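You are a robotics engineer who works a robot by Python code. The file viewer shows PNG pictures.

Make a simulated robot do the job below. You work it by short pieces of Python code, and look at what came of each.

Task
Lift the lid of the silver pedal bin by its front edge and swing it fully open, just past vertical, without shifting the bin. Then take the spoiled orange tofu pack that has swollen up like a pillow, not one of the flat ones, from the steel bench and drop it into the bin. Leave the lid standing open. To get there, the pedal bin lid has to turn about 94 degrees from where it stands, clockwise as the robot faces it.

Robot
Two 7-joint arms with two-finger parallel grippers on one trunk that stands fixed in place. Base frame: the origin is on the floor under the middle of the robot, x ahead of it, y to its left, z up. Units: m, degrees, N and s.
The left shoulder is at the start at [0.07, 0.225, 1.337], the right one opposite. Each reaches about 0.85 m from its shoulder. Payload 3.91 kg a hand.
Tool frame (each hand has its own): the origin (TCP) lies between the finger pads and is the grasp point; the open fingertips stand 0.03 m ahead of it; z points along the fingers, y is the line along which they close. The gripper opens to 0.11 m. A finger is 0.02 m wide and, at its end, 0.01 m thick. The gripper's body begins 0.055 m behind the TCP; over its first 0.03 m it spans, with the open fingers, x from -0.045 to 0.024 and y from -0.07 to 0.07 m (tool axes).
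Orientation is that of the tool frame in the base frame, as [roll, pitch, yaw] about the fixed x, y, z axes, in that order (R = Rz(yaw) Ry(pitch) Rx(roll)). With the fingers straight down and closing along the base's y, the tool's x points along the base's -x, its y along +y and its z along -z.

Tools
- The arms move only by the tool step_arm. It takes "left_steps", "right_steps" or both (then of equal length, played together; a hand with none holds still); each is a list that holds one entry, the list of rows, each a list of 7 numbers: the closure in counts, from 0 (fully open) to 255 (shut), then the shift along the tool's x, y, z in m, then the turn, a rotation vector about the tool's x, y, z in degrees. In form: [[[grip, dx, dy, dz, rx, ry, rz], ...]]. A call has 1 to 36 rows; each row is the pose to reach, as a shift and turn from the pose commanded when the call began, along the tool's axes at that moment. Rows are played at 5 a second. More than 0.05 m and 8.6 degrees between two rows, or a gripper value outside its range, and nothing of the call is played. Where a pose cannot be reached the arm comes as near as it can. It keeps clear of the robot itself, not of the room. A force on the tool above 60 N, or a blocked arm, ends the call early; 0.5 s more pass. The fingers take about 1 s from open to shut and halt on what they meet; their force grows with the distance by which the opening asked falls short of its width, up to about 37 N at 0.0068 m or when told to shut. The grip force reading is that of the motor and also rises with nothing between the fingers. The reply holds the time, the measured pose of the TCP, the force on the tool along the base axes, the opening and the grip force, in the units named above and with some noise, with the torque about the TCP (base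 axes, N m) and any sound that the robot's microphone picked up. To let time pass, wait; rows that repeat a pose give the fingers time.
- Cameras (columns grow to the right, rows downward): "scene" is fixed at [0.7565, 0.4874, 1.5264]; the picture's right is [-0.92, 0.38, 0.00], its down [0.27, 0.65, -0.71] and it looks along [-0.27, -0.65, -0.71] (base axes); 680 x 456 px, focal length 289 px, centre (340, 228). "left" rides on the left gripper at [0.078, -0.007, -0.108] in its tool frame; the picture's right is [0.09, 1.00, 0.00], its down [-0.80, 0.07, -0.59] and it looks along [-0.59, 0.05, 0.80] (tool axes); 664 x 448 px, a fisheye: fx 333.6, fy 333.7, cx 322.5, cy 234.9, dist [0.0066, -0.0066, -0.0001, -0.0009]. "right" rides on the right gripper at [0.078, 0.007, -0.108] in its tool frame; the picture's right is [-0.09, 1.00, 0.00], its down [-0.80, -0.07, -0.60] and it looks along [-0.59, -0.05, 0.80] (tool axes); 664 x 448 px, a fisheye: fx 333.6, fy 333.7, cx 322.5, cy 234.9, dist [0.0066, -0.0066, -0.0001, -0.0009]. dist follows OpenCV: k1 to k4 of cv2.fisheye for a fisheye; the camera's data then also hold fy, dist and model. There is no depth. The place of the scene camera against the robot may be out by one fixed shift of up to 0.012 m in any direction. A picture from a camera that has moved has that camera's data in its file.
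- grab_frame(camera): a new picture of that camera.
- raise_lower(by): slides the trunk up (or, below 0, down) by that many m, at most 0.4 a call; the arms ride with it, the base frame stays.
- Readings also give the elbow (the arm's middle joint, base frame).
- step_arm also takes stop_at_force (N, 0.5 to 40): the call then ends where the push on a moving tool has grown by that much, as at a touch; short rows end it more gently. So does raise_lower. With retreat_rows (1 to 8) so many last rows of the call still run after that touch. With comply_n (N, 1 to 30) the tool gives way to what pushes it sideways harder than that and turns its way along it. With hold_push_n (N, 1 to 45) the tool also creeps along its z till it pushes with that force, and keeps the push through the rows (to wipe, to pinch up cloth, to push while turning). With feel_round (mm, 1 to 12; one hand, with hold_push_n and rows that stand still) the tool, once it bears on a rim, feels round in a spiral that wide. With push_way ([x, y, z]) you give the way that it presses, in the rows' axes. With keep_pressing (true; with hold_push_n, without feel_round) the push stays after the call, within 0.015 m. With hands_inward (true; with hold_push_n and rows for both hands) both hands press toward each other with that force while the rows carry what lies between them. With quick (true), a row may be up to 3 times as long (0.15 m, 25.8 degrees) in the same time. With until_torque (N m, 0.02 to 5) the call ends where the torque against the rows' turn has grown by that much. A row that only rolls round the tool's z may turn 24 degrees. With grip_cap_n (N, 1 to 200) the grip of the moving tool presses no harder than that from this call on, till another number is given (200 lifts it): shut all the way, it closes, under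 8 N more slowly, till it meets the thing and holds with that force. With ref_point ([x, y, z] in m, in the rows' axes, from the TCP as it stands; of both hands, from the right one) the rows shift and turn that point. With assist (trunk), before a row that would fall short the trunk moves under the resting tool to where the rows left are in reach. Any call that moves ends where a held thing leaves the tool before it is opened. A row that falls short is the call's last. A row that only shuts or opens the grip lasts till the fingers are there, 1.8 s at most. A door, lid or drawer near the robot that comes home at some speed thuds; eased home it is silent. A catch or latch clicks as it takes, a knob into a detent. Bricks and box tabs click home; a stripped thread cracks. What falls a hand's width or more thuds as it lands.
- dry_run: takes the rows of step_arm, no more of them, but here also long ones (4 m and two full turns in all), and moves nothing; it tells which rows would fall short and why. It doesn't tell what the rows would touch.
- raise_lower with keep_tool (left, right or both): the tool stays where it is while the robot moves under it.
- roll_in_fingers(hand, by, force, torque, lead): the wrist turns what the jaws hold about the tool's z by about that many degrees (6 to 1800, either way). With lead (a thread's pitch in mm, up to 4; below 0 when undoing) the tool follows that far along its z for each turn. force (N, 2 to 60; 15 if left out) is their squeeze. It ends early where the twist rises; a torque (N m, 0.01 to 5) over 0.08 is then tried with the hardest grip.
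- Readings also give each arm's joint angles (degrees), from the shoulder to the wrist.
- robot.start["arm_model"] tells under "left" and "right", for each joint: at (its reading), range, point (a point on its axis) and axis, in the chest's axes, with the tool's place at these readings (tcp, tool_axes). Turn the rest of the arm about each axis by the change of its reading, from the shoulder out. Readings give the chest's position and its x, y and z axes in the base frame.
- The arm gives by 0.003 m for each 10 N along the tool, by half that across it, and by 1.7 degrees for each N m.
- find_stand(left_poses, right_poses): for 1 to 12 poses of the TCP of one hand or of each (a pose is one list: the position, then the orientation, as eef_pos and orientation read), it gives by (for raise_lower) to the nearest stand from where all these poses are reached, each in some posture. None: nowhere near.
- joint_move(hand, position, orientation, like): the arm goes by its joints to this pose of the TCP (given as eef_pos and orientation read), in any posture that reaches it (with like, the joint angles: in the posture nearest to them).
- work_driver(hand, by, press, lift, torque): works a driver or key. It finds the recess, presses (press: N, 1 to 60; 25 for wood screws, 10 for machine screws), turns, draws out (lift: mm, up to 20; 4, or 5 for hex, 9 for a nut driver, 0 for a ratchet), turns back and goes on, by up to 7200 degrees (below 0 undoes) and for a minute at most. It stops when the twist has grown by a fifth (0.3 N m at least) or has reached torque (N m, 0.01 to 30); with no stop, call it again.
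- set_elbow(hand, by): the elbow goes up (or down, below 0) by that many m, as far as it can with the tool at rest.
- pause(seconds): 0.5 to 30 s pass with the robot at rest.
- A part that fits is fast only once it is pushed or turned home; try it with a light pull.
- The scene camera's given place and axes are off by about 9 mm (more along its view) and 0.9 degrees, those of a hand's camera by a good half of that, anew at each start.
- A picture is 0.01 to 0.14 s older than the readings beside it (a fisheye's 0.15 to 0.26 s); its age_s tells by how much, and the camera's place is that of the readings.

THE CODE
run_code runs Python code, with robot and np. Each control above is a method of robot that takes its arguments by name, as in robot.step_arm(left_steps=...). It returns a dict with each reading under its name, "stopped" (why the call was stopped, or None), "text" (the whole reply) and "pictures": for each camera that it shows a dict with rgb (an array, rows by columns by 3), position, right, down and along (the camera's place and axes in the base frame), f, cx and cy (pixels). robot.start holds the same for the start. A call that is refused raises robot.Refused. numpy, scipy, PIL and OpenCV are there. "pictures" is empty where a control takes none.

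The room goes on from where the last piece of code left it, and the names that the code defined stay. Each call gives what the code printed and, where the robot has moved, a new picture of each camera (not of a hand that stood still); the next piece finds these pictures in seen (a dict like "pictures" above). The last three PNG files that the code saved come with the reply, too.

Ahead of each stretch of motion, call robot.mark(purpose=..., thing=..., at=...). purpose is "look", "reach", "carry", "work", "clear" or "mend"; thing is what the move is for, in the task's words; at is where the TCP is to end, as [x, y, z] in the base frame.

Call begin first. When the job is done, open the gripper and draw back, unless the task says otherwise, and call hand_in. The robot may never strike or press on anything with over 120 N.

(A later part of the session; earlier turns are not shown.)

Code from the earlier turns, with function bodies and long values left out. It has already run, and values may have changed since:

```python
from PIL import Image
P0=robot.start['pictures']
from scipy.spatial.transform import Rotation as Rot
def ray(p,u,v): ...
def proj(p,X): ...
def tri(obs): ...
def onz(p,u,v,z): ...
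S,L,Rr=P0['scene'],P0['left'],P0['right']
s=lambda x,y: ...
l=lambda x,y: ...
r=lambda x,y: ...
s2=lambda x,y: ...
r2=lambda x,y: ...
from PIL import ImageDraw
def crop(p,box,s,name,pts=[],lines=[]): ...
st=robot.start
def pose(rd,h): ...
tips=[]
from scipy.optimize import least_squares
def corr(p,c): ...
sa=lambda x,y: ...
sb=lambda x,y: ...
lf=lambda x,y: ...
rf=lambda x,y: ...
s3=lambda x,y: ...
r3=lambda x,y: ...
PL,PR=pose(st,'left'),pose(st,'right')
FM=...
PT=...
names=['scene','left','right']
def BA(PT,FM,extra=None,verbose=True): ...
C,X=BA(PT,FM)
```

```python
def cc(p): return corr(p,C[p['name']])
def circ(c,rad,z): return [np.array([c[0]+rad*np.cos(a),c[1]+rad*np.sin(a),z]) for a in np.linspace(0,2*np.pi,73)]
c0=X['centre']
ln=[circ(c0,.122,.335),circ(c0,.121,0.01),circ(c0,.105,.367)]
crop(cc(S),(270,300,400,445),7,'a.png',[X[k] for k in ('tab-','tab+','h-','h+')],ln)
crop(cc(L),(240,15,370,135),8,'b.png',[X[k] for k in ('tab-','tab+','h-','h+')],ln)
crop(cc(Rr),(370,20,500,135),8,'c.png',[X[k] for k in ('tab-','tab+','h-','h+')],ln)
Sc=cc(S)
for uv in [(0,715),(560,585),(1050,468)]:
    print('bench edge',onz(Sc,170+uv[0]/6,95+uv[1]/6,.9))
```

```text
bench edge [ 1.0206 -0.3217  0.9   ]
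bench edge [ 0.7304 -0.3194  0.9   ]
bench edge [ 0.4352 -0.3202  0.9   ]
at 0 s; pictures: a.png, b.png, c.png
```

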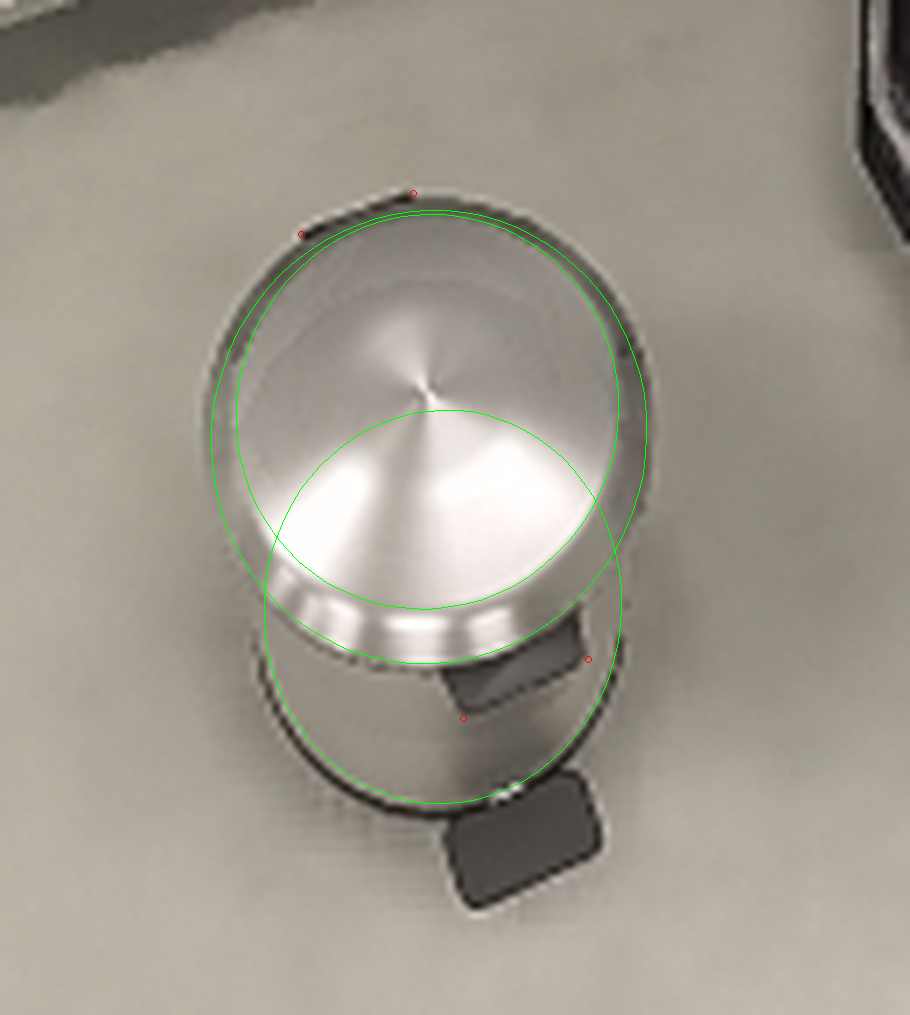

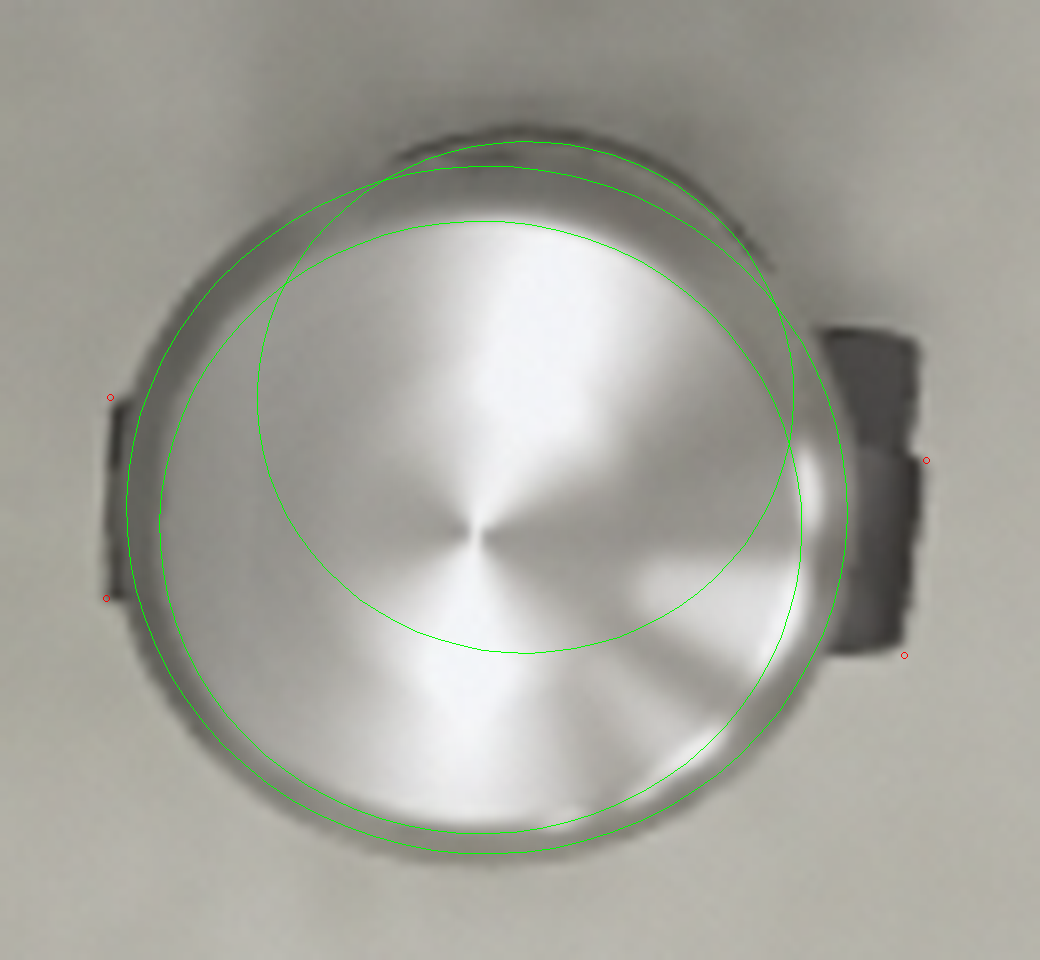

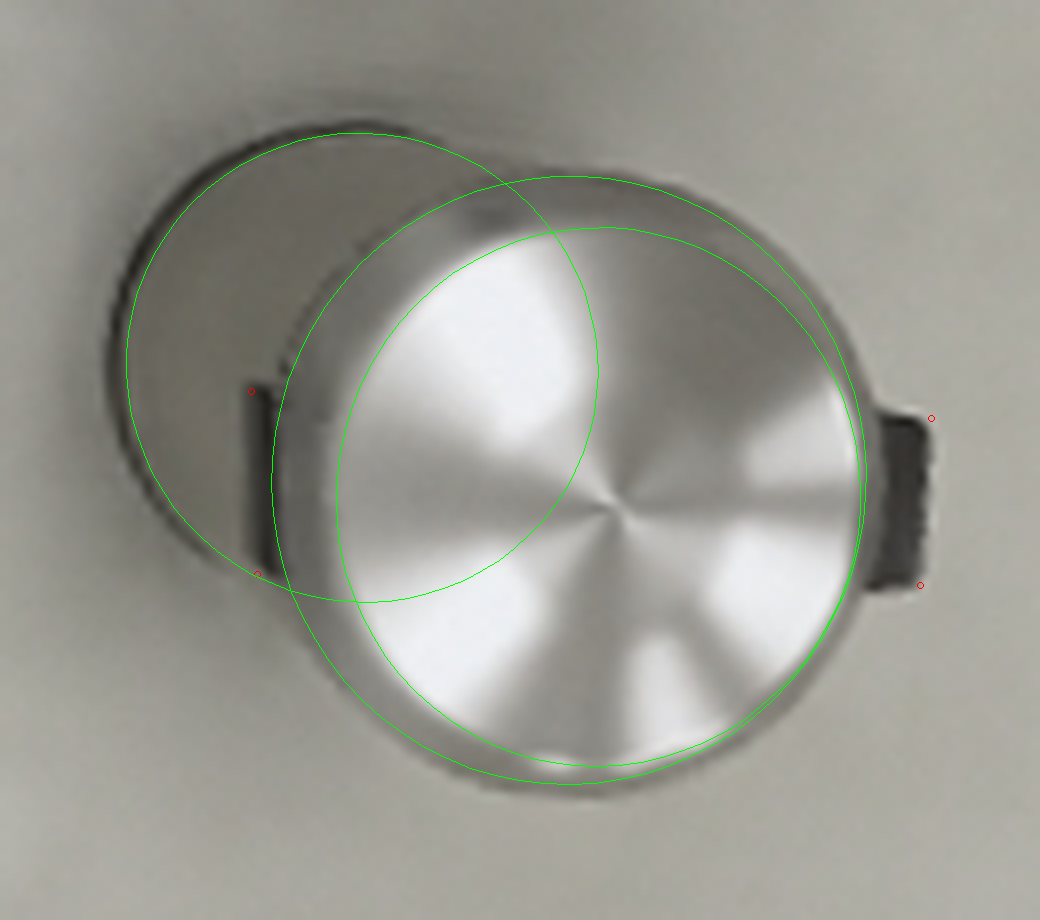

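```python
AM=st['arm_model']
def fk(h,q,zs=None,chest=None):
    m=AM[h]; R=np.eye(3); t=np.zeros(3); pts=[];axs=[]
    for i in range(7):
        p=np.array(m['point'][i]); a=np.array(m['axis'][i]); a=a/np.linalg.norm(a)
        pts.append(R@p+t); axs.append(R@a)
        Ri=Rot.from_rotvec(a*np.radians(q[i]-m['at'][i])).as_matrix()
        t=R@(p-Ri@p)+t; R=R@Ri
    tcp=R@np.array(m['tcp'])+t; T=R@np.array(m['tool_axes']).T
    cp=np.array([0.0058,-0.0006,zs]); CA=np.array(st['chest axes']).T
    return np.array([CA@p+cp for p in pts]),CA@tcp+cp,Rot.from_matrix(CA@T),[CA@a for a in axs]
for h in ('left','right'):
    pts,tcp,T,ax=fk(h,st[h+'_joint angles'],1.3367); print(h,pts,tcp,T.as_euler('xyz',degrees=True))
def sph(p,c,rad):
    d=c-p['position']; d/=np.linalg.norm(d); a=np.cross(d,[0,0,1.]);a/=np.linalg.norm(a);b=np.cross(d,a)
    return [c+rad*(np.cos(t)*a+np.sin(t)*b) for t in np.linspace(0,6.284,40)]
allp=[p for h in ('left','right') for p in fk(h,st[h+'_joint angles'],1.3367)[0]]
crop(Sc,(330,0,680,200),4,'a.png',allp,[sph(Sc,p,.06) for p in allp])
def ik(h,p,R,zs,q0,w=0.002,extra=None):
    lo,hi=np.array(AM[h]['range']).T
    def f(q):
        pts,tcp,T,_=fk(h,q,zs)
        e=list((tcp-p)*100)+list((T*R.inv()).as_rotvec()*20)+list((q-q0)*w)
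        if extra: e+=list(extra(q,pts))
        return e
    so=least_squares(f,np.clip(q0,lo+3.1,hi-3.1),bounds=(lo+3,hi-3))
    pts,tcp,T,_=fk(h,so.x,zs)
    return so.x,np.linalg.norm(tcp-p),np.degrees((T*R.inv()).magnitude()),pts
def frame(z,x):
    z=np.array(z,float);z/=np.linalg.norm(z);x=np.array(x,float);x-=z*(x@z);x/=np.linalg.norm(x)
    return Rot.from_matrix(np.array([x,np.cross(z,x),z]).T)
H=np.array([.651,-.045,.337])
import itertools
for phi,sg,zs in itertools.product((45,60),(1,-1),(.75,.82)):
    z=np.array([np.sin(np.radians(phi)),-np.cos(np.radians(phi)),0]); R0=frame(z,[0,sg,0])
    p0=np.array([.651,.218,.342])-.03*z
    q=np.array(st['left_joint angles']); print(phi,sg,zs)
    for a in (0,30,60,95):
        Ra=Rot.from_rotvec([np.radians(a),0,0])
        q,e,er,pts=ik('left',H+Ra.apply(p0-H),Ra*R0,zs,q)
        print('  ',a,q.round(0),round(e,4),round(er,1),pts[3].round(2))
```

```text
left [[0.0692 0.1552 1.3369]
 [0.0692 0.2252 1.3369]
 [0.1487 0.2574 1.3638]
 [0.3429 0.315  1.4229]
 [0.5441 0.1133 1.4012]
 [0.5642 0.1293 1.3307]
 [0.5644 0.1292 1.2757]] [0.5651 0.1293 1.1407] [179.9902   0.2995 179.9925]
right [[ 0.0692 -0.1548  1.3369]
 [ 0.0692 -0.2248  1.3369]
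 [ 0.125  -0.2753  1.3862]
 [ 0.27   -0.3806  1.4976]
 [ 0.5167 -0.2379  1.4797]
 [ 0.543  -0.2716  1.4181]
 [ 0.5432 -0.2716  1.3631]] [ 0.5436 -0.2714  1.2281] [179.9256   0.183  179.9689]
45 1 0.75
   0 [  46.   33. -109.   35.   61.   32.   11.] 0.0 0.0 [0.25 0.37 0.56]
   30 [  89.   60. -123.   94.   12.    6.  -28.] 0.0 0.0 [0.23 0.48 0.74]
   60 [ 113.   42. -120.  104.  -29.  -16.  -19.] 0.0 0.0 [0.29 0.41 0.83]
   95 [ 119.   -9. -117.   71.  -65.   -8.  -10.] 0.0 0.0 [0.33 0.16 0.88]
45 1 0.82
   0 [ 37.  18. -62.  13.  17.  66. -34.] 0.0001 0.0 [0.25 0.3  0.59]
   30 [ 44.  56. -70.  86.  -4.  10. -50.] 0.0 0.0 [0.2  0.46 0.69]
   60 [ 66.  46. -72. 100. -37. -30. -48.] 0.0 0.0 [0.27 0.43 0.74]
   95 [ 84.  -2. -80.  66. -77. -52. -35.] 0.0 0.0 [0.37 0.19 0.79]
45 -1 0.75
   0 [ 25.  36. -42.  53. -12.  47. 125.] 0.0 0.0 [0.19 0.39 0.53]
   30 [ 32.  55. -42.  94. -23.   4. 125.] 0.0 0.0 [0.18 0.46 0.6 ]
   60 [ 60.  41. -51. 101. -56. -34. 132.] 0.0 0.0 [0.28 0.41 0.64]
   95 [ 99.  -4. -89.  66. -81. -35. 154.] 0.0 0.0 [0.36 0.19 0.8 ]
45 -1 0.82
   0 [ 38.  20. -49.  15. -15.  65. 117.] 0.0 0.0 [0.25 0.32 0.6 ]
   30 [ 30.  51. -47.  85. -17.   8. 119.] 0.0 0.0 [0.18 0.45 0.65]
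   60 [ 52.  41. -54. 100. -43. -35. 122.] 0.0 0.0 [0.26 0.41 0.68]
   95 [ 61.  -4. -50.  70. -64. -82. 110.] 0.0 0.0 [0.34 0.19 0.69]
60 1 0.75
   0 [  54.   37. -126.   53.   63.    1.    4.] 0.0 0.0 [0.26 0.39 0.59]
   30 [  91.   56. -134.  100.   29.  -16.  -29.] 0.0 0.0 [0.25 0.46 0.74]
   60 [ 110.   42. -123.  110.  -19.  -39.  -22.] 0.0 0.0 [0.29 0.41 0.82]
   95 [ 113.   -6. -113.   80.  -68.  -33.   -7.] 0.0 0.0 [0.35 0.18 0.86]
60 1 0.82
   0 [ 34.  19. -92.  18.  58.  29.   2.] 0.0 0.0 [0.23 0.31 0.58]
   30 [  59.   55. -103.   90.   26.   -8.  -42.] 0.0 0.0 [0.23 0.46 0.72]
   60 [ 76.  47. -98. 106.  -8. -43. -51.] 0.0 0.0 [0.28 0.43 0.77]
   95 [ 66.   8. -74.  84. -38. -78. -74.] 0.0 0.0 [0.35 0.25 0.7 ]
60 -1 0.75
   0 [ 22.  40. -57.  65.  23.  28. 144.] 0.0 0.0 [0.17 0.41 0.53]
   30 [ 33.  59. -58. 101.   4. -10. 126.] 0.0 0.0 [0.17 0.47 0.61]
   60 [ 54.  45. -58. 110. -28. -48. 120.] 0.0 0.0 [0.26 0.42 0.63]
   95 [ 63.   4. -60.  86. -43. -84.  98.] 0.0 0.0 [0.34 0.23 0.63]
60 -1 0.82
   0 [ 20.  25. -37.  44.   3.  42. 123.] 0.0 0.0 [0.18 0.34 0.56]
   30 [ 17.  46. -40.  92.  -1.  -3. 110.] 0.0 0.0 [0.15 0.43 0.61]
   60 [ 34.  38. -49. 106. -10. -46.  94.] 0.0 0.0 [0.22 0.4  0.63]
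   95 [ 61.   9. -73.  86. -15. -80.  83.] 0.0 0.0 [0.33 0.25 0.68]
at 0 s; pictures: a.png
```

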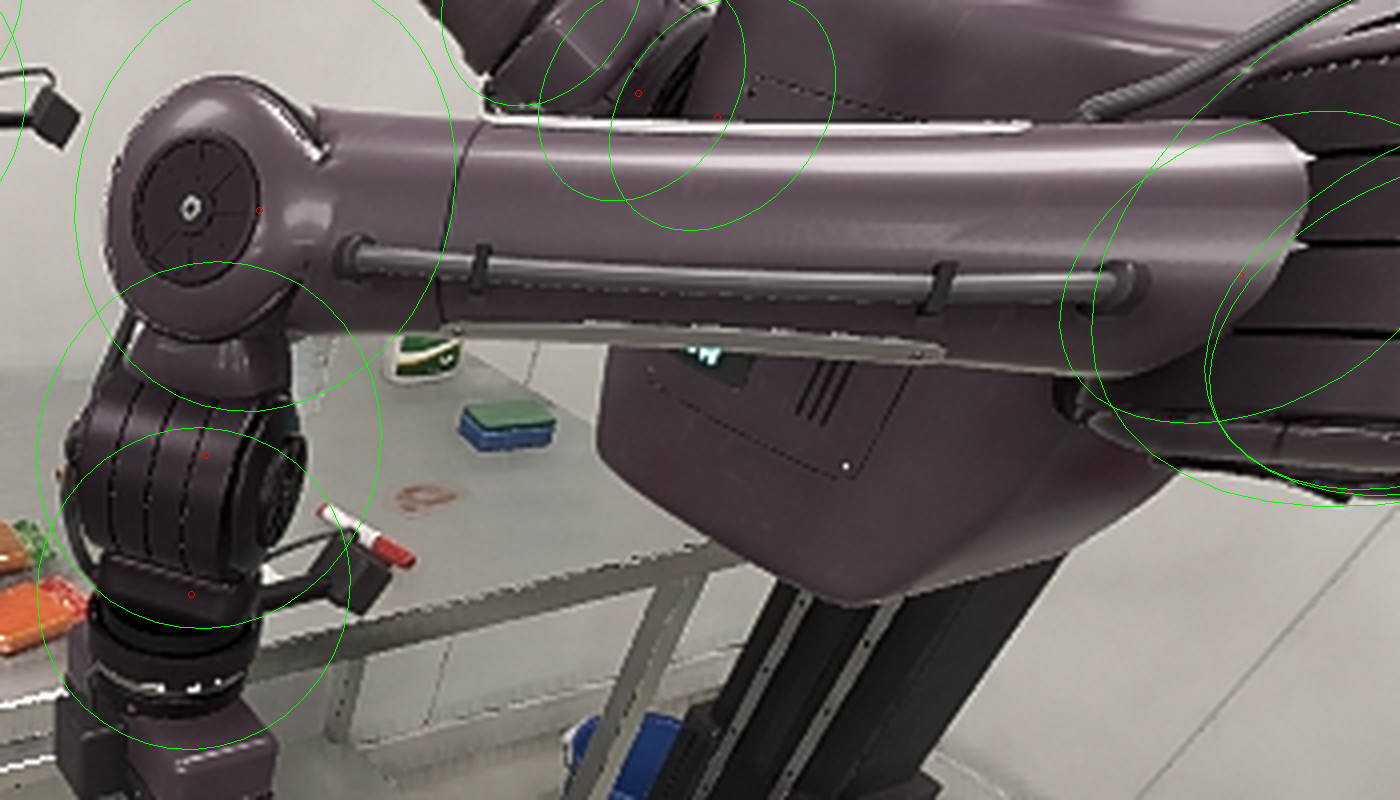

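```python
ax=np.array([.45,-.89,0]);ax/=np.linalg.norm(ax)
pk=np.array([.537,-.846,.925])
for tilt,sg,zs in itertools.product((40,50),(1,-1),(1.08,1.15)):
    z=ax*np.sin(np.radians(tilt))+np.array([0,0,-np.cos(np.radians(tilt))]); R0=frame(z,[0,0,sg])
    for q0 in ([110,40,-129,40,-40,20,0],[90,40,90,30,0,0,0],[90,40,0,30,0,0,0],[90,60,-90,30,0,0,0]):
        q,e,er,pts=ik('right',pk,R0,zs,np.array(q0,float))
        print(tilt,sg,zs,q.round(0),round(e,4),round(er,1),pts[3].round(2),pts[4].round(2))
print(fk('right',[131.5,34.2,-129.4,81.3,-82.6,34.7,127.6],1.3367)[:2])
print(fk('right',[0,0,0,90,0,0,0],1.3367)[:2],fk('right',[0,0,0,90,0,0,0],1.3367)[2].as_matrix())
```

```text
40 1 1.08 [  96.   50. -144.    6.  -43.   26.  -43.] 0.0087 2.6 [ 0.27 -0.45  1.09] [ 0.46 -0.66  1.1 ]
40 1 1.08 [100.  49. 144.  13.  21.  41.  40.] 0.0012 0.3 [ 0.26 -0.46  1.1 ] [ 0.42 -0.69  1.09]
40 1 1.08 [  84.   54.  -18.    7.  -19.  -52. -142.] 0.0002 0.0 [ 0.25 -0.47  1.08] [ 0.42 -0.69  1.08]
40 1 1.08 [  96.   50. -144.    6.  -43.   26.  -43.] 0.0087 2.6 [ 0.27 -0.45  1.09] [ 0.46 -0.66  1.1 ]
40 1 1.15 [  85.   50. -144.    5.  -34.   27.  -33.] 0.0083 2.1 [ 0.27 -0.45  1.12] [ 0.46 -0.66  1.1 ]
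40 1 1.15 [ 89.  49. 144.  12.  23.  33.  48.] 0.0048 1.0 [ 0.26 -0.46  1.13] [ 0.42 -0.69  1.1 ]
40 1 1.15 [  73.   51.   -1.    7.   -4.  -47. -158.] 0.0011 0.2 [ 0.25 -0.46  1.11] [ 0.43 -0.68  1.08]
40 1 1.15 [  85.   50. -144.    5.  -34.   27.  -33.] 0.0083 2.1 [ 0.27 -0.45  1.12] [ 0.46 -0.66  1.1 ]
40 -1 1.08 [ 86.  54. -20.   5. -18. -51.  37.] 0.0001 0.0 [ 0.25 -0.46  1.09] [ 0.42 -0.69  1.08]
40 -1 1.08 [ 80.  49.   9.  11.  17. -54.  -4.] 0.0 0.0 [ 0.27 -0.45  1.07] [ 0.45 -0.67  1.07]
40 -1 1.08 [ 85.  49.   7.   5.  18. -51.  -5.] 0.0 0.0 [ 0.27 -0.45  1.08] [ 0.45 -0.67  1.07]
40 -1 1.08 [ 86.  54. -19.   5. -18. -51.  36.] 0.0 0.0 [ 0.25 -0.46  1.09] [ 0.42 -0.69  1.08]
40 -1 1.15 [ 74.  51.  -0.   6.  -2. -47.  20.] 0.0011 0.2 [ 0.26 -0.46  1.12] [ 0.43 -0.68  1.08]
40 -1 1.15 [ 73.  50.   4.   7.   2. -47.  15.] 0.0011 0.2 [ 0.26 -0.46  1.11] [ 0.43 -0.68  1.07]
40 -1 1.15 [ 73.  51.   2.   7.   0. -47.  17.] 0.001 0.2 [ 0.26 -0.46  1.11] [ 0.43 -0.68  1.08]
40 -1 1.15 [ 73.  51.   1.   6.  -1. -47.  19.] 0.001 0.2 [ 0.26 -0.46  1.12] [ 0.43 -0.68  1.08]
50 1 1.08 [ 109.   58. -144.   28.  -39.    5.  -42.] 0.0 0.0 [ 0.23 -0.47  1.12] [ 0.45 -0.66  1.09]
50 1 1.08 [110.  39. 134.  38.  12.  20.  36.] 0.0 0.0 [ 0.28 -0.42  1.14] [ 0.43 -0.66  1.08]
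50 1 1.08 [ 80.  65. -58.  27. -41. -32. -92.] 0.0 0.0 [ 0.21 -0.49  1.07] [ 0.41 -0.69  1.09]
50 1 1.08 [ 104.   60. -128.   25.  -42.   -2.  -53.] 0.0 0.0 [ 0.23 -0.48  1.11] [ 0.44 -0.67  1.1 ]
50 1 1.15 [  96.   57. -144.   26.  -31.    6.  -34.] 0.0 0.0 [ 0.24 -0.47  1.15] [ 0.45 -0.66  1.09]
50 1 1.15 [ 98.  41. 140.  33.  10.  16.  40.] 0.0 0.0 [ 0.29 -0.43  1.17] [ 0.43 -0.66  1.08]
50 1 1.15 [ 72.  62. -63.  23. -35. -25. -87.] 0.0 0.0 [ 0.22 -0.48  1.11] [ 0.42 -0.68  1.09]
50 1 1.15 [  92.   58. -128.   23.  -35.    1.  -45.] 0.0 0.0 [ 0.24 -0.47  1.14] [ 0.45 -0.66  1.09]
50 -1 1.08 [ 94.  63. -93.  23. -44. -17. 106.] 0.0 0.0 [ 0.22 -0.48  1.09] [ 0.43 -0.68  1.1 ]
50 -1 1.08 [ 77.  38.  51.  25.  42. -29. -52.] 0.0 0.0 [ 0.29 -0.42  1.04] [ 0.47 -0.65  1.07]
50 -1 1.08 [ 57.  44.  23.  37.  18. -54.  -4.] 0.0 0.0 [ 0.26 -0.44  0.98] [ 0.44 -0.65  1.03]
50 -1 1.08 [ 79.  65. -56.  27. -40. -33.  86.] 0.0 0.0 [ 0.21 -0.49  1.06] [ 0.41 -0.69  1.09]
50 -1 1.15 [ 81.  61. -86.  20. -37. -15. 107.] 0.0 0.0 [ 0.23 -0.48  1.13] [ 0.43 -0.68  1.1 ]
50 -1 1.15 [ 69.  38.  54.  23.  34. -26. -45.] 0.0 0.0 [ 0.29 -0.42  1.08] [ 0.46 -0.65  1.07]
50 -1 1.15 [ 52.  43.  26.  32.  15. -46.  -0.] 0.0 0.0 [ 0.25 -0.43  1.03] [ 0.44 -0.65  1.04]
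50 -1 1.15 [ 68.  62. -52.  24. -33. -29.  86.] 0.0 0.0 [ 0.22 -0.48  1.1 ] [ 0.42 -0.69  1.09]
(array([[ 0.0692, -0.1548,  1.3369],
       [ 0.0692, -0.2248,  1.3368],
       [ 0.1249, -0.2754,  1.3862],
       [ 0.2699, -0.3806,  1.4975],
       [ 0.5166, -0.2378,  1.4797],
       [ 0.5429, -0.2716,  1.4181],
       [ 0.5431, -0.2716,  1.3631]]), array([ 0.5436, -0.2714,  1.2281]))
(array([[ 0.0692, -0.1548,  1.3369],
       [ 0.0692, -0.2248,  1.3369],
       [ 0.0692, -0.2248,  1.247 ],
       [ 0.0892, -0.2248,  1.037 ],
       [ 0.3742, -0.2248,  1.017 ],
       [ 0.4491, -0.2248,  1.017 ],
       [ 0.5041, -0.2248,  1.017 ]]), array([ 0.6391, -0.2249,  1.017 ])) [[ 0.0001  0.0001  1.    ]
 [ 0.0001  1.     -0.0001]
 [-1.      0.0001  0.0001]]
at 0 s; pictures: none, as the robot has not moved
```

```python
from scipy.spatial.transform import Slerp
tilt=48
zg=ax*np.sin(np.radians(tilt))+np.array([0,0,-np.cos(np.radians(tilt))]); Rg=frame(zg,[0,0,1])
for pp,zz in (([.58,-.40,1.06],[.5,-.7,-.5]),([.58,-.36,1.05],zg),([.60,-.40,1.06],[.55,-.7,-.4]),([.56,-.38,1.08],[.5,-.7,-.5])):
    Rp=frame(zz,[0,0,1])
    q,e,er,pts=ik('right',np.array(pp),Rp,.82,np.array([130,5,-130,50,-60,10,-45.]),extra=lambda q,pts:[(q[1]-4)*.05])
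    print(pp,q.round(0),round(e,4),round(er,1),pts[2:6].round(2).tolist())
    q0=np.array(st['right_joint angles'])
    print([fk('right',q0+(q-q0)*t,1.3367)[1].round(2).tolist() for t in np.linspace(0,1,7)])
def rows_from(base,poses,grips):
    p0,R0=base
    if np.isscalar(grips): grips=[grips]*len(poses)
    return [[[float(g)]+[float(v) for v in R0.inv().apply(p-p0)]+[float(v) for v in np.degrees((R0.inv()*R).as_rotvec())] for (p,R),g in zip(poses,grips)]]
def ease(n):
    t=np.linspace(0,1,n+1)[1:]; return .5*t+.5*(t*t*(3-2*t))
def line(a,b,dm=.04,dr=7.5,nmin=2):
    n=int(max(nmin,np.ceil(1.25*np.linalg.norm(b[0]-a[0])/dm),np.ceil(1.25*np.degrees((a[1].inv()*b[1]).magnitude())/dr)))
    sl=Slerp([0,1],Rot.concatenate([a[1],b[1]]))
    return [(a[0]+(b[0]-a[0])*t,sl(min(t,1))) for t in ease(n)]
phi=55
zl=np.array([np.sin(np.radians(phi)),-np.cos(np.radians(phi)),0]); Rl=frame(zl,[0,-1,0])
pre=np.array([.651,.218,.342])-.105*zl
print(pre, ik('left',pre,Rl,.81,np.array([25,30,-45,65,10,30,130.])))
DZ=1.3367-.81
ps=line(PL,(pre+[0,0,DZ],Rl),dr=8.3)
rw=rows_from(PL,ps,np.linspace(0,140,len(ps)))
print(len(ps),robot.dry_run(left_steps=rw)['text'])
```

```text
[0.58, -0.4, 1.06] [ 161.   21. -144.   68.  -81.    3.  -19.] 0.0071 6.4 [[0.1, -0.26, 0.9], [0.18, -0.32, 1.08], [0.43, -0.23, 1.18], [0.47, -0.28, 1.15]]
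[[0.54, -0.27, 1.23], [0.48, -0.53, 1.31], [0.41, -0.61, 1.22], [0.48, -0.52, 1.13], [0.58, -0.38, 1.16], [0.64, -0.34, 1.3], [0.59, -0.4, 1.57]]
[0.58, -0.36, 1.05] [ 161.   18. -144.   67.  -81.   14.  -11.] 0.0152 16.7 [[0.1, -0.25, 0.9], [0.18, -0.31, 1.09], [0.43, -0.2, 1.18], [0.48, -0.26, 1.15]]
[[0.54, -0.27, 1.23], [0.48, -0.52, 1.31], [0.41, -0.6, 1.21], [0.48, -0.49, 1.13], [0.58, -0.35, 1.16], [0.63, -0.3, 1.3], [0.59, -0.36, 1.55]]
[0.6, -0.4, 1.06] [ 158.   19. -144.   65.  -81.   -1.  -20.] 0.0017 1.2 [[0.1, -0.25, 0.9], [0.19, -0.31, 1.08], [0.45, -0.21, 1.17], [0.49, -0.27, 1.14]]
[[0.54, -0.27, 1.23], [0.48, -0.53, 1.3], [0.41, -0.62, 1.21], [0.48, -0.52, 1.11], [0.58, -0.39, 1.14], [0.65, -0.34, 1.29], [0.6, -0.4, 1.58]]
[0.56, -0.38, 1.08] [ 166.   20. -144.   72.  -81.    5.  -18.] 0.0089 8.9 [[0.09, -0.26, 0.9], [0.16, -0.32, 1.09], [0.4, -0.21, 1.19], [0.45, -0.26, 1.16]]
[[0.54, -0.27, 1.23], [0.48, -0.52, 1.31], [0.41, -0.6, 1.22], [0.49, -0.5, 1.14], [0.58, -0.36, 1.19], [0.63, -0.31, 1.33], [0.57, -0.38, 1.59]]
[0.565  0.2782 0.342 ] (array([ 12.0205,  37.9054, -42.611 ,  56.0737,  10.9908,  46.0808, 134.0033]), np.float64(1.7315716185222983e-06), np.float64(0.0009575719854184533), array([[0.0692, 0.1552, 0.8102],
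       [0.0692, 0.2252, 0.8102],
       [0.084 , 0.2804, 0.7408],
       [0.1347, 0.3988, 0.5736],
       [0.3452, 0.3863, 0.3809],
       [0.4094, 0.3872, 0.342 ],
       [0.4544, 0.3557, 0.3421]]))
16 every row is in reach
at 0 s; pictures: scene
```

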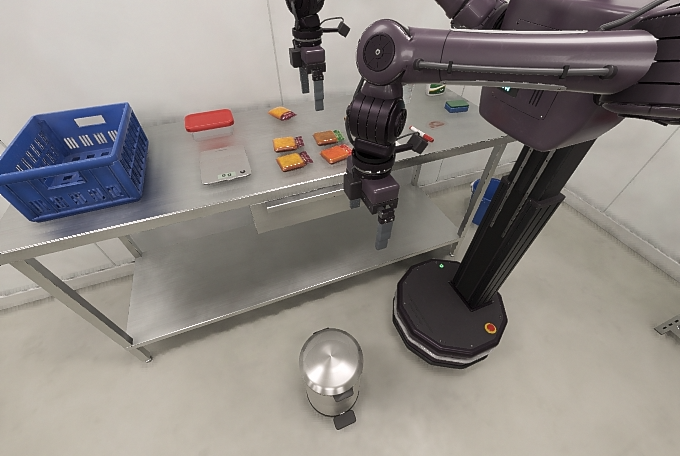

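```python
def bench_d(P):
    P=np.atleast_2d(P); dy=P[:,1]+.32; dz=P[:,2]-.9
    return np.where((dy>0)&(dz>0),np.hypot(dy,dz),np.maximum(dy,dz))
def clear(q,zs):
    pts,tcp,T,_=fk('right',q,zs); seg=lambda a,b:np.linspace(a,b,12)
    hand=tcp+T.apply([[x,y,z] for x in(-.045,.03) for y in(-.075,.075) for z in(-.055,-.12)]+[[0,.065,.03],[0,-.065,.03],[.105,0,-.11]])
    return np.array([bench_d(seg(pts[1],pts[3])).min()-.06,bench_d(seg(pts[3],pts[4])).min()-.05,bench_d(seg(pts[4],pts[6])).min()-.045,bench_d(hand).min()])
q0=np.array(st['right_joint angles'])
for q in ([125,0,-100,25,-60,20,-60],[115,0,-70,25,-65,0,-70],[110,0,-30,25,-55,-25,-100],[120,3,-90,20,-65,10,-60],[100,0,0,40,-50,-40,-120]):
    q=np.array(q,float); pts,tcp,T,_=fk('right',q,.81)
    path=np.array([fk('right',q0+(q-q0)*t,1.3367)[1] for t in np.linspace(0,1,21)])
    d=path[-1]-path[0]; tt=np.clip((path-path[0])@d/(d@d),0,1); dev=np.linalg.norm(path-path[0]-tt[:,None]*d,axis=1).max()
    print(q,tcp.round(2),'z',T.apply([0,0,1]).round(2),'x',T.apply([1,0,0]).round(2),'clear',np.min([clear(q,z) for z in np.linspace(.79,1.1,20)],0).round(3),'dev',round(dev,2),path[:,2].min().round(2))
```

```text
[ 125.    0. -100.   25.  -60.   20.  -60.] [ 0.75 -0.03  0.97] z [ 0.74  0.36 -0.57] x [ 0.61 -0.02  0.79] clear [0.035 0.079 0.228 0.19 ] dev 0.38 1.09
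[115.   0. -70.  25. -65.   0. -70.] [0.75 0.02 0.94] z [ 0.68  0.48 -0.55] x [ 0.67 -0.09  0.74] clear [0.035 0.066 0.224 0.219] dev 0.39 1.12
[ 110.    0.  -30.   25.  -55.  -25. -100.] [0.76 0.01 1.05] z [ 0.79  0.56 -0.26] x [ 0.43 -0.19  0.89] clear [0.035 0.056 0.196 0.227] dev 0.43 1.21
[120.   3. -90.  20. -65.  10. -60.] [ 0.77 -0.09  0.94] z [ 0.75  0.29 -0.6 ] x [ 0.66 -0.23  0.71] clear [0.035 0.057 0.17  0.138] dev 0.4 1.08
[ 100.    0.    0.   40.  -50.  -40. -120.] [ 0.74 -0.06  1.12] z [ 0.81  0.59 -0.04] x [ 0.27 -0.31  0.91] clear [0.035 0.045 0.148 0.2  ] dev 0.44 1.23
at 0 s; pictures: none, as the robot has not moved
```

```python
def rep(q):
    q=np.array(q,float); pts,tcp,T,_=fk('right',q,.81)
    path=np.array([fk('right',q0+(q-q0)*t,1.3367)[1] for t in np.linspace(0,1,21)])
    d=path[-1]-path[0]; tt=np.clip((path-path[0])@d/(d@d),0,1); dev=np.linalg.norm(path-path[0]-tt[:,None]*d,axis=1).max()
    print(q.round(0),tcp.round(2),'z',T.apply([0,0,1]).round(2),'x',T.apply([1,0,0]).round(2),'clear',np.min([clear(q,z) for z in np.linspace(.79,1.1,20)],0).round(3),'dev',round(dev,2),path[:,2].min().round(2))
    return dev
for q in ([125,3,-90,12,-45,-65,-60],[122,3,-60,15,-20,-80,-90],[115,3,0,20,50,-60,-160],[115,3,0,20,50,-60,0],[125,3,40,20,70,-50,0],[150,3,-140,60,-70,-10,-20],[150,3,-140,60,-80,0,127]):
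    rep(q)
def cost(q):
    pts,tcp,T,_=fk('right',q,.81)
    path=np.array([fk('right',q0+(q-q0)*t,1.3367)[1] for t in np.linspace(0,1,9)])
    d=path[-1]-path[0]; tt=np.clip((path-path[0])@d/(d@d),0,1); dev=np.linalg.norm(path-path[0]-tt[:,None]*d,axis=1)
    cl=np.min([clear(q,z) for z in (.79,.85,.9)],0)
    return list(np.maximum(dev-.17,0)*10)+list(np.maximum([.033,.06,.08,.09]-cl,0)*100)+list(np.maximum(min(path[0,2],path[-1,2])-.04-path[:,2],0)*10)+[max(q[1]-4,0)*.2]+list((T.apply([0,0,1])-zg)*.2)
lo,hi=np.array(AM['right']['range']).T
for qi in ([125,3,-90,12,-45,-65,-60],[150,3,-140,60,-70,-10,-20],[115,3,0,20,50,-60,0],[100,3,-40,100,-50,-40,0]):
    so=least_squares(cost,np.array(qi,float),bounds=(lo+5,hi-5),max_nfev=40,x_scale=10); print(round(so.cost,3),end=' '); rep(so.x)
```

```text
[125.   3. -90.  12. -45. -65. -60.] [ 0.72 -0.35  1.13] z [ 0.53 -0.85  0.01] x [-0.27 -0.16  0.95] clear [0.035 0.068 0.185 0.147] dev 0.52 1.04
[122.   3. -60.  15. -20. -80. -90.] [ 0.72 -0.31  1.13] z [ 0.58 -0.78 -0.23] x [-0.19 -0.41  0.89] clear [0.035 0.063 0.219 0.159] dev 0.55 1.15
[ 115.    3.    0.   20.   50.  -60. -160.] [ 0.73 -0.39  1.1 ] z [ 0.82 -0.41 -0.39] x [-0.19 -0.85  0.5 ] clear [0.023 0.037 0.184 0.118] dev 0.62 1.23
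[115.   3.   0.  20.  50. -60.   0.] [ 0.73 -0.39  1.1 ] z [ 0.82 -0.41 -0.39] x [-0.01  0.68 -0.73] clear [0.023 0.037 0.184 0.132] dev 0.62 1.23
[125.   3.  40.  20.  70. -50.   0.] [ 0.7  -0.39  1.09] z [ 0.89 -0.07 -0.46] x [ 0.06  1.   -0.04] clear [0.017 0.05  0.19  0.102] dev 0.74 1.23
[ 150.    3. -140.   60.  -70.  -10.  -20.] [ 0.68 -0.24  1.07] z [ 0.8  -0.59 -0.13] x [0.16 0.01 0.99] clear [0.034 0.12  0.189 0.133] dev 0.37 1.06
[ 150.    3. -140.   60.  -80.    0.  127.] [ 0.65 -0.26  1.03] z [ 0.67 -0.66 -0.33] x [-0.64 -0.3  -0.71] clear [0.034 0.12  0.17  0.104] dev 0.36 1.06
0.002 [ 121.  -18.  -19.  139.  -79.  110. -167.] [ 0.   -0.19  0.86] z [-0.01 -0.71 -0.7 ] x [ 0.07 -0.7   0.71] clear [0.035 0.151 0.175 0.101] dev 0.17 1.23
0.025 [121.   3. -89. 123. -45.  69. -60.] [0.09 0.03 0.71] z [-0.66 -0.25 -0.71] x [-0.43  0.9   0.08] clear [0.035 0.06  0.31  0.301] dev 0.18 1.23
0.015 [ 122.   -2.   35.   74.   54.   15. -122.] [ 0.28 -0.64  1.23] z [-0.09 -1.    0.02] x [-0.22  0.   -0.98] clear [0.033 0.061 0.259 0.21 ] dev 0.17 1.23
0.003 [ 146.   -3.  -78.  139.  -79.   76. -167.] [ 0.12 -0.11  0.72] z [-0.05 -0.68 -0.74] x [-0.85 -0.36  0.39] clear [0.035 0.141 0.259 0.151] dev 0.18 1.23
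at 0 s; pictures: none, as the robot has not moved
```

```python
qp=np.array([142,2,-122,38,-68,-18,-35.]); rep(qp)
pts,tcp,T,_=fk('right',qp,1.3367)
robot.mark(purpose='clear',thing='steel bench',at=[float(v) for v in tcp])
try:
    o=robot.joint_move(hand='right',position=[float(v) for v in tcp],orientation=[float(v) for v in T.as_euler('xyz',degrees=True)],like=[float(v) for v in qp])
    print(o['text'])
except robot.Refused as e: print('refused',e)
```

```text
[ 142.    2. -122.   38.  -68.  -18.  -35.] [ 0.71 -0.21  1.14] z [ 0.86 -0.5  -0.09] x [ 0.06 -0.08  0.99] clear [0.035 0.108 0.245 0.189] dev 0.41 1.06
clock: 7.9
left_eef_pos: [0.5715, 0.1283, 1.1383]
left_orientation: [-180.0, -0.1, 180.0]
left_force: [0.3, 0.2, -0.2]
left_ft_torque: [0.01, -0.01, 0.02]
left_opening: 0.1099
left_finger_force: 0.1
left_joint angles: [108.8, 20.9, -108.4, 73.7, -83.9, 19.8, 141.0]
left_elbow: [0.344, 0.3148, 1.4239]
right_eef_pos: [0.7067, -0.2106, 1.6627]
right_orientation: [-158.6, -84.0, -52.0]
right_force: [-0.2, -0.2, 0.8]
right_ft_torque: [-0.01, 0.0, 0.03]
right_opening: 0.11
right_finger_force: 0.0
right_joint angles: [142.6, 3.9, -118.2, 40.2, -69.7, -21.2, -36.0]
right_elbow: [0.2613, -0.2287, 1.5698]
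trunk travel left (down, up): [-0.832, 0.108]
chest position: [0.006, 0.0003, 1.3357]
chest axes: [[1.0, 0.0, -0.0048], [0.0, 1.0, -0.0001], [0.0048, 0.0001, 1.0]]
at 8 s; pictures: scene, right
```

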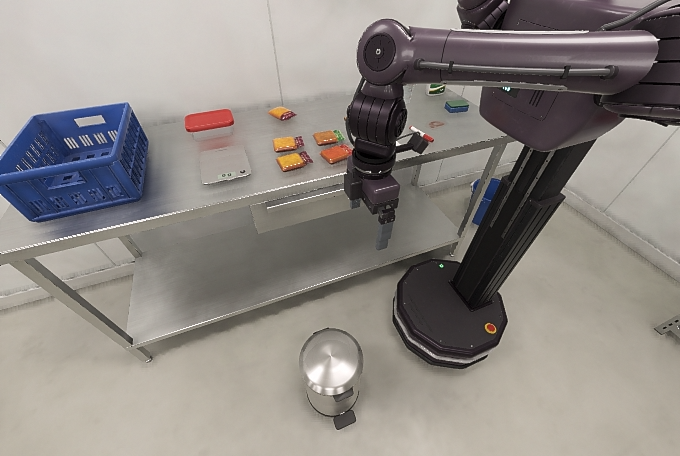

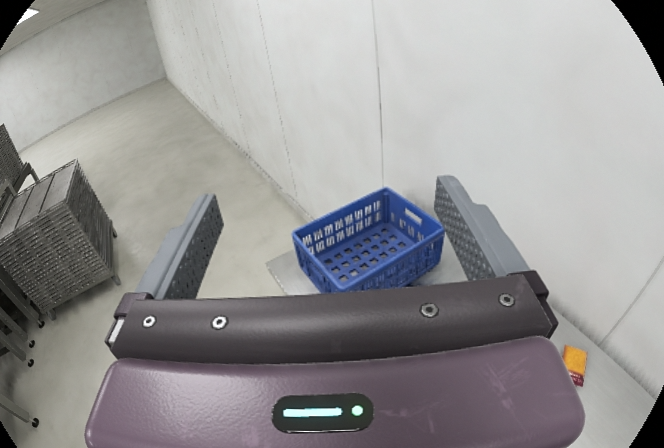

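```python
R1=dict(seen['right'],name='right')
robot.mark(purpose='reach',thing='pedal bin lid',at=[float(v) for v in pre])
b=pose(o,'left')
ps=line(b,(pre+[0,0,DZ],Rl),dr=8.3)
o=robot.step_arm(left_steps=rows_from(b,ps,np.round(np.linspace(10,140,len(ps)))))
print(o['text'])
L1=dict(robot.grab_frame(camera='left')['pictures']['left'],name='left')
if o['stopped'] is None and o['right_elbow'][1]>-.25:
    o=robot.raise_lower(by=-.38); print(o['text'])
```

```text
clock: 11.6
left_eef_pos: [0.5638, 0.2783, 0.8663]
left_orientation: [-89.7, 0.0, -124.9]
left_force: [0.2, 0.5, 0.4]
left_ft_torque: [-0.02, 0.02, 0.02]
left_opening: 0.0499
left_finger_force: 0.1
left_joint angles: [25.1, 39.6, -78.8, 47.4, 49.6, 37.6, 166.3]
left_elbow: [0.1779, 0.3981, 1.1167]
right_eef_pos: [0.7083, -0.2094, 1.6626]
right_orientation: [-159.2, -84.0, -51.6]
right_force: [-0.4, -0.8, 0.3]
right_ft_torque: [0.01, 0.01, 0.01]
right_opening: 0.11
right_finger_force: 0.1
right_joint angles: [142.4, 3.8, -118.3, 40.0, -69.5, -21.2, -36.0]
right_elbow: [0.2593, -0.23, 1.5686]
left joints allow a turn about the tool's z of: [360.0, -130.0]
trunk travel left (down, up): [-0.832, 0.108]
chest position: [0.0048, -0.0003, 1.3366]
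chest axes: [[1.0, 0.0001, -0.0041], [-0.0001, 1.0, -0.001], [0.0041, 0.001, 1.0]]
clock: 16.8
left_eef_pos: [0.5651, 0.2791, 0.488]
left_orientation: [-89.7, -0.1, -124.9]
left_force: [-0.3, -0.2, 0.0]
left_ft_torque: [0.01, -0.01, 0.0]
left_opening: 0.0499
left_finger_force: 0.0
left_joint angles: [25.1, 39.7, -78.4, 47.6, 49.0, 37.7, 166.1]
left_elbow: [0.176, 0.4024, 0.7365]
right_eef_pos: [0.7077, -0.209, 1.2827]
right_orientation: [-159.0, -84.0, -51.5]
right_force: [0.0, 0.2, -0.9]
right_ft_torque: [-0.03, 0.03, 0.05]
right_opening: 0.11
right_finger_force: 0.1
right_joint angles: [142.5, 3.5, -119.4, 39.9, -69.2, -20.3, -35.5]
right_elbow: [0.2626, -0.2279, 1.1913]
trunk travel left (down, up): [-0.452, 0.488]
chest position: [0.004, 0.0001, 0.9571]
chest axes: [[1.0, 0.0, -0.004], [0.0, 1.0, -0.0012], [0.004, 0.0012, 1.0]]
at 17 s; pictures: scene, right, left
```

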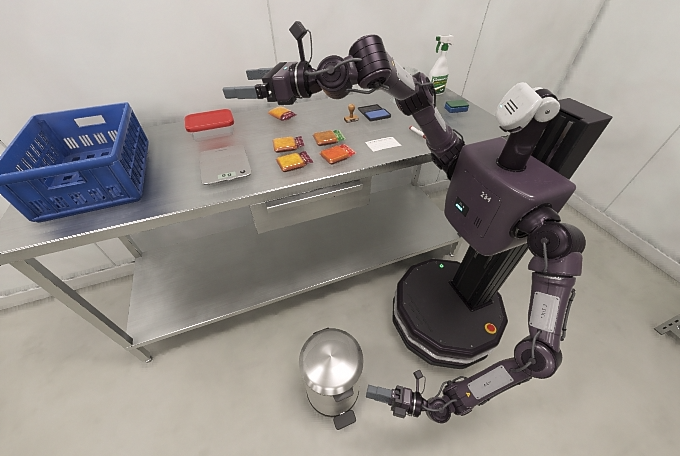

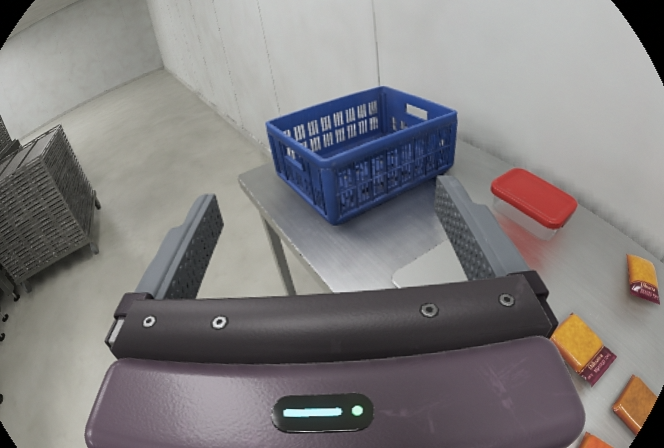

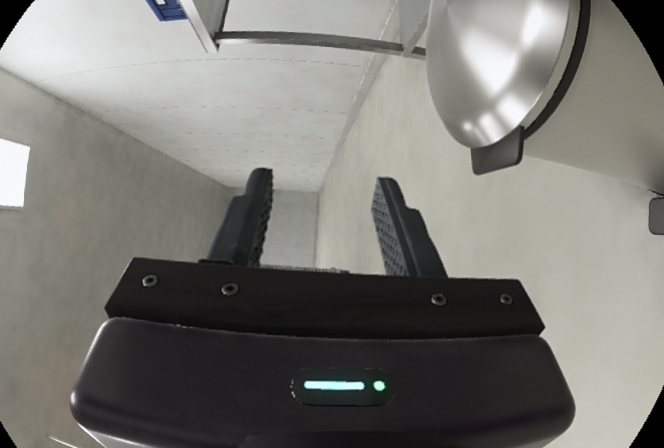

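```python
L2=dict(seen['left'],name='left');R2=dict(seen['right'],name='right');S2=dict(seen['scene'],name='scene')
pts=fk('right',o['right_joint angles'],.9571)[0]; ptl=fk('left',o['left_joint angles'],.9571)[0]
crop(cc(S2),(380,80,620,300),5,'a.png',list(pts)+list(ptl),[sph(Sc,pts[1],.06),sph(Sc,ptl[1],.06),sph(Sc,pts[3],.06),[np.array([x,-.32,.9]) for x in (-.4,1.)]])
crop(cc(L2),(450,100,560,190),10,'b.png',[X['tab-'],X['tab+']],[circ(c0,.125,.343)])
crop(cc(R2),(540,230,664,448),5,'c.png',[X[k] for k in X if k[0] in 'cf' and k!='centre'])
```

```text
at 17 s; pictures: a.png, b.png, c.png
```

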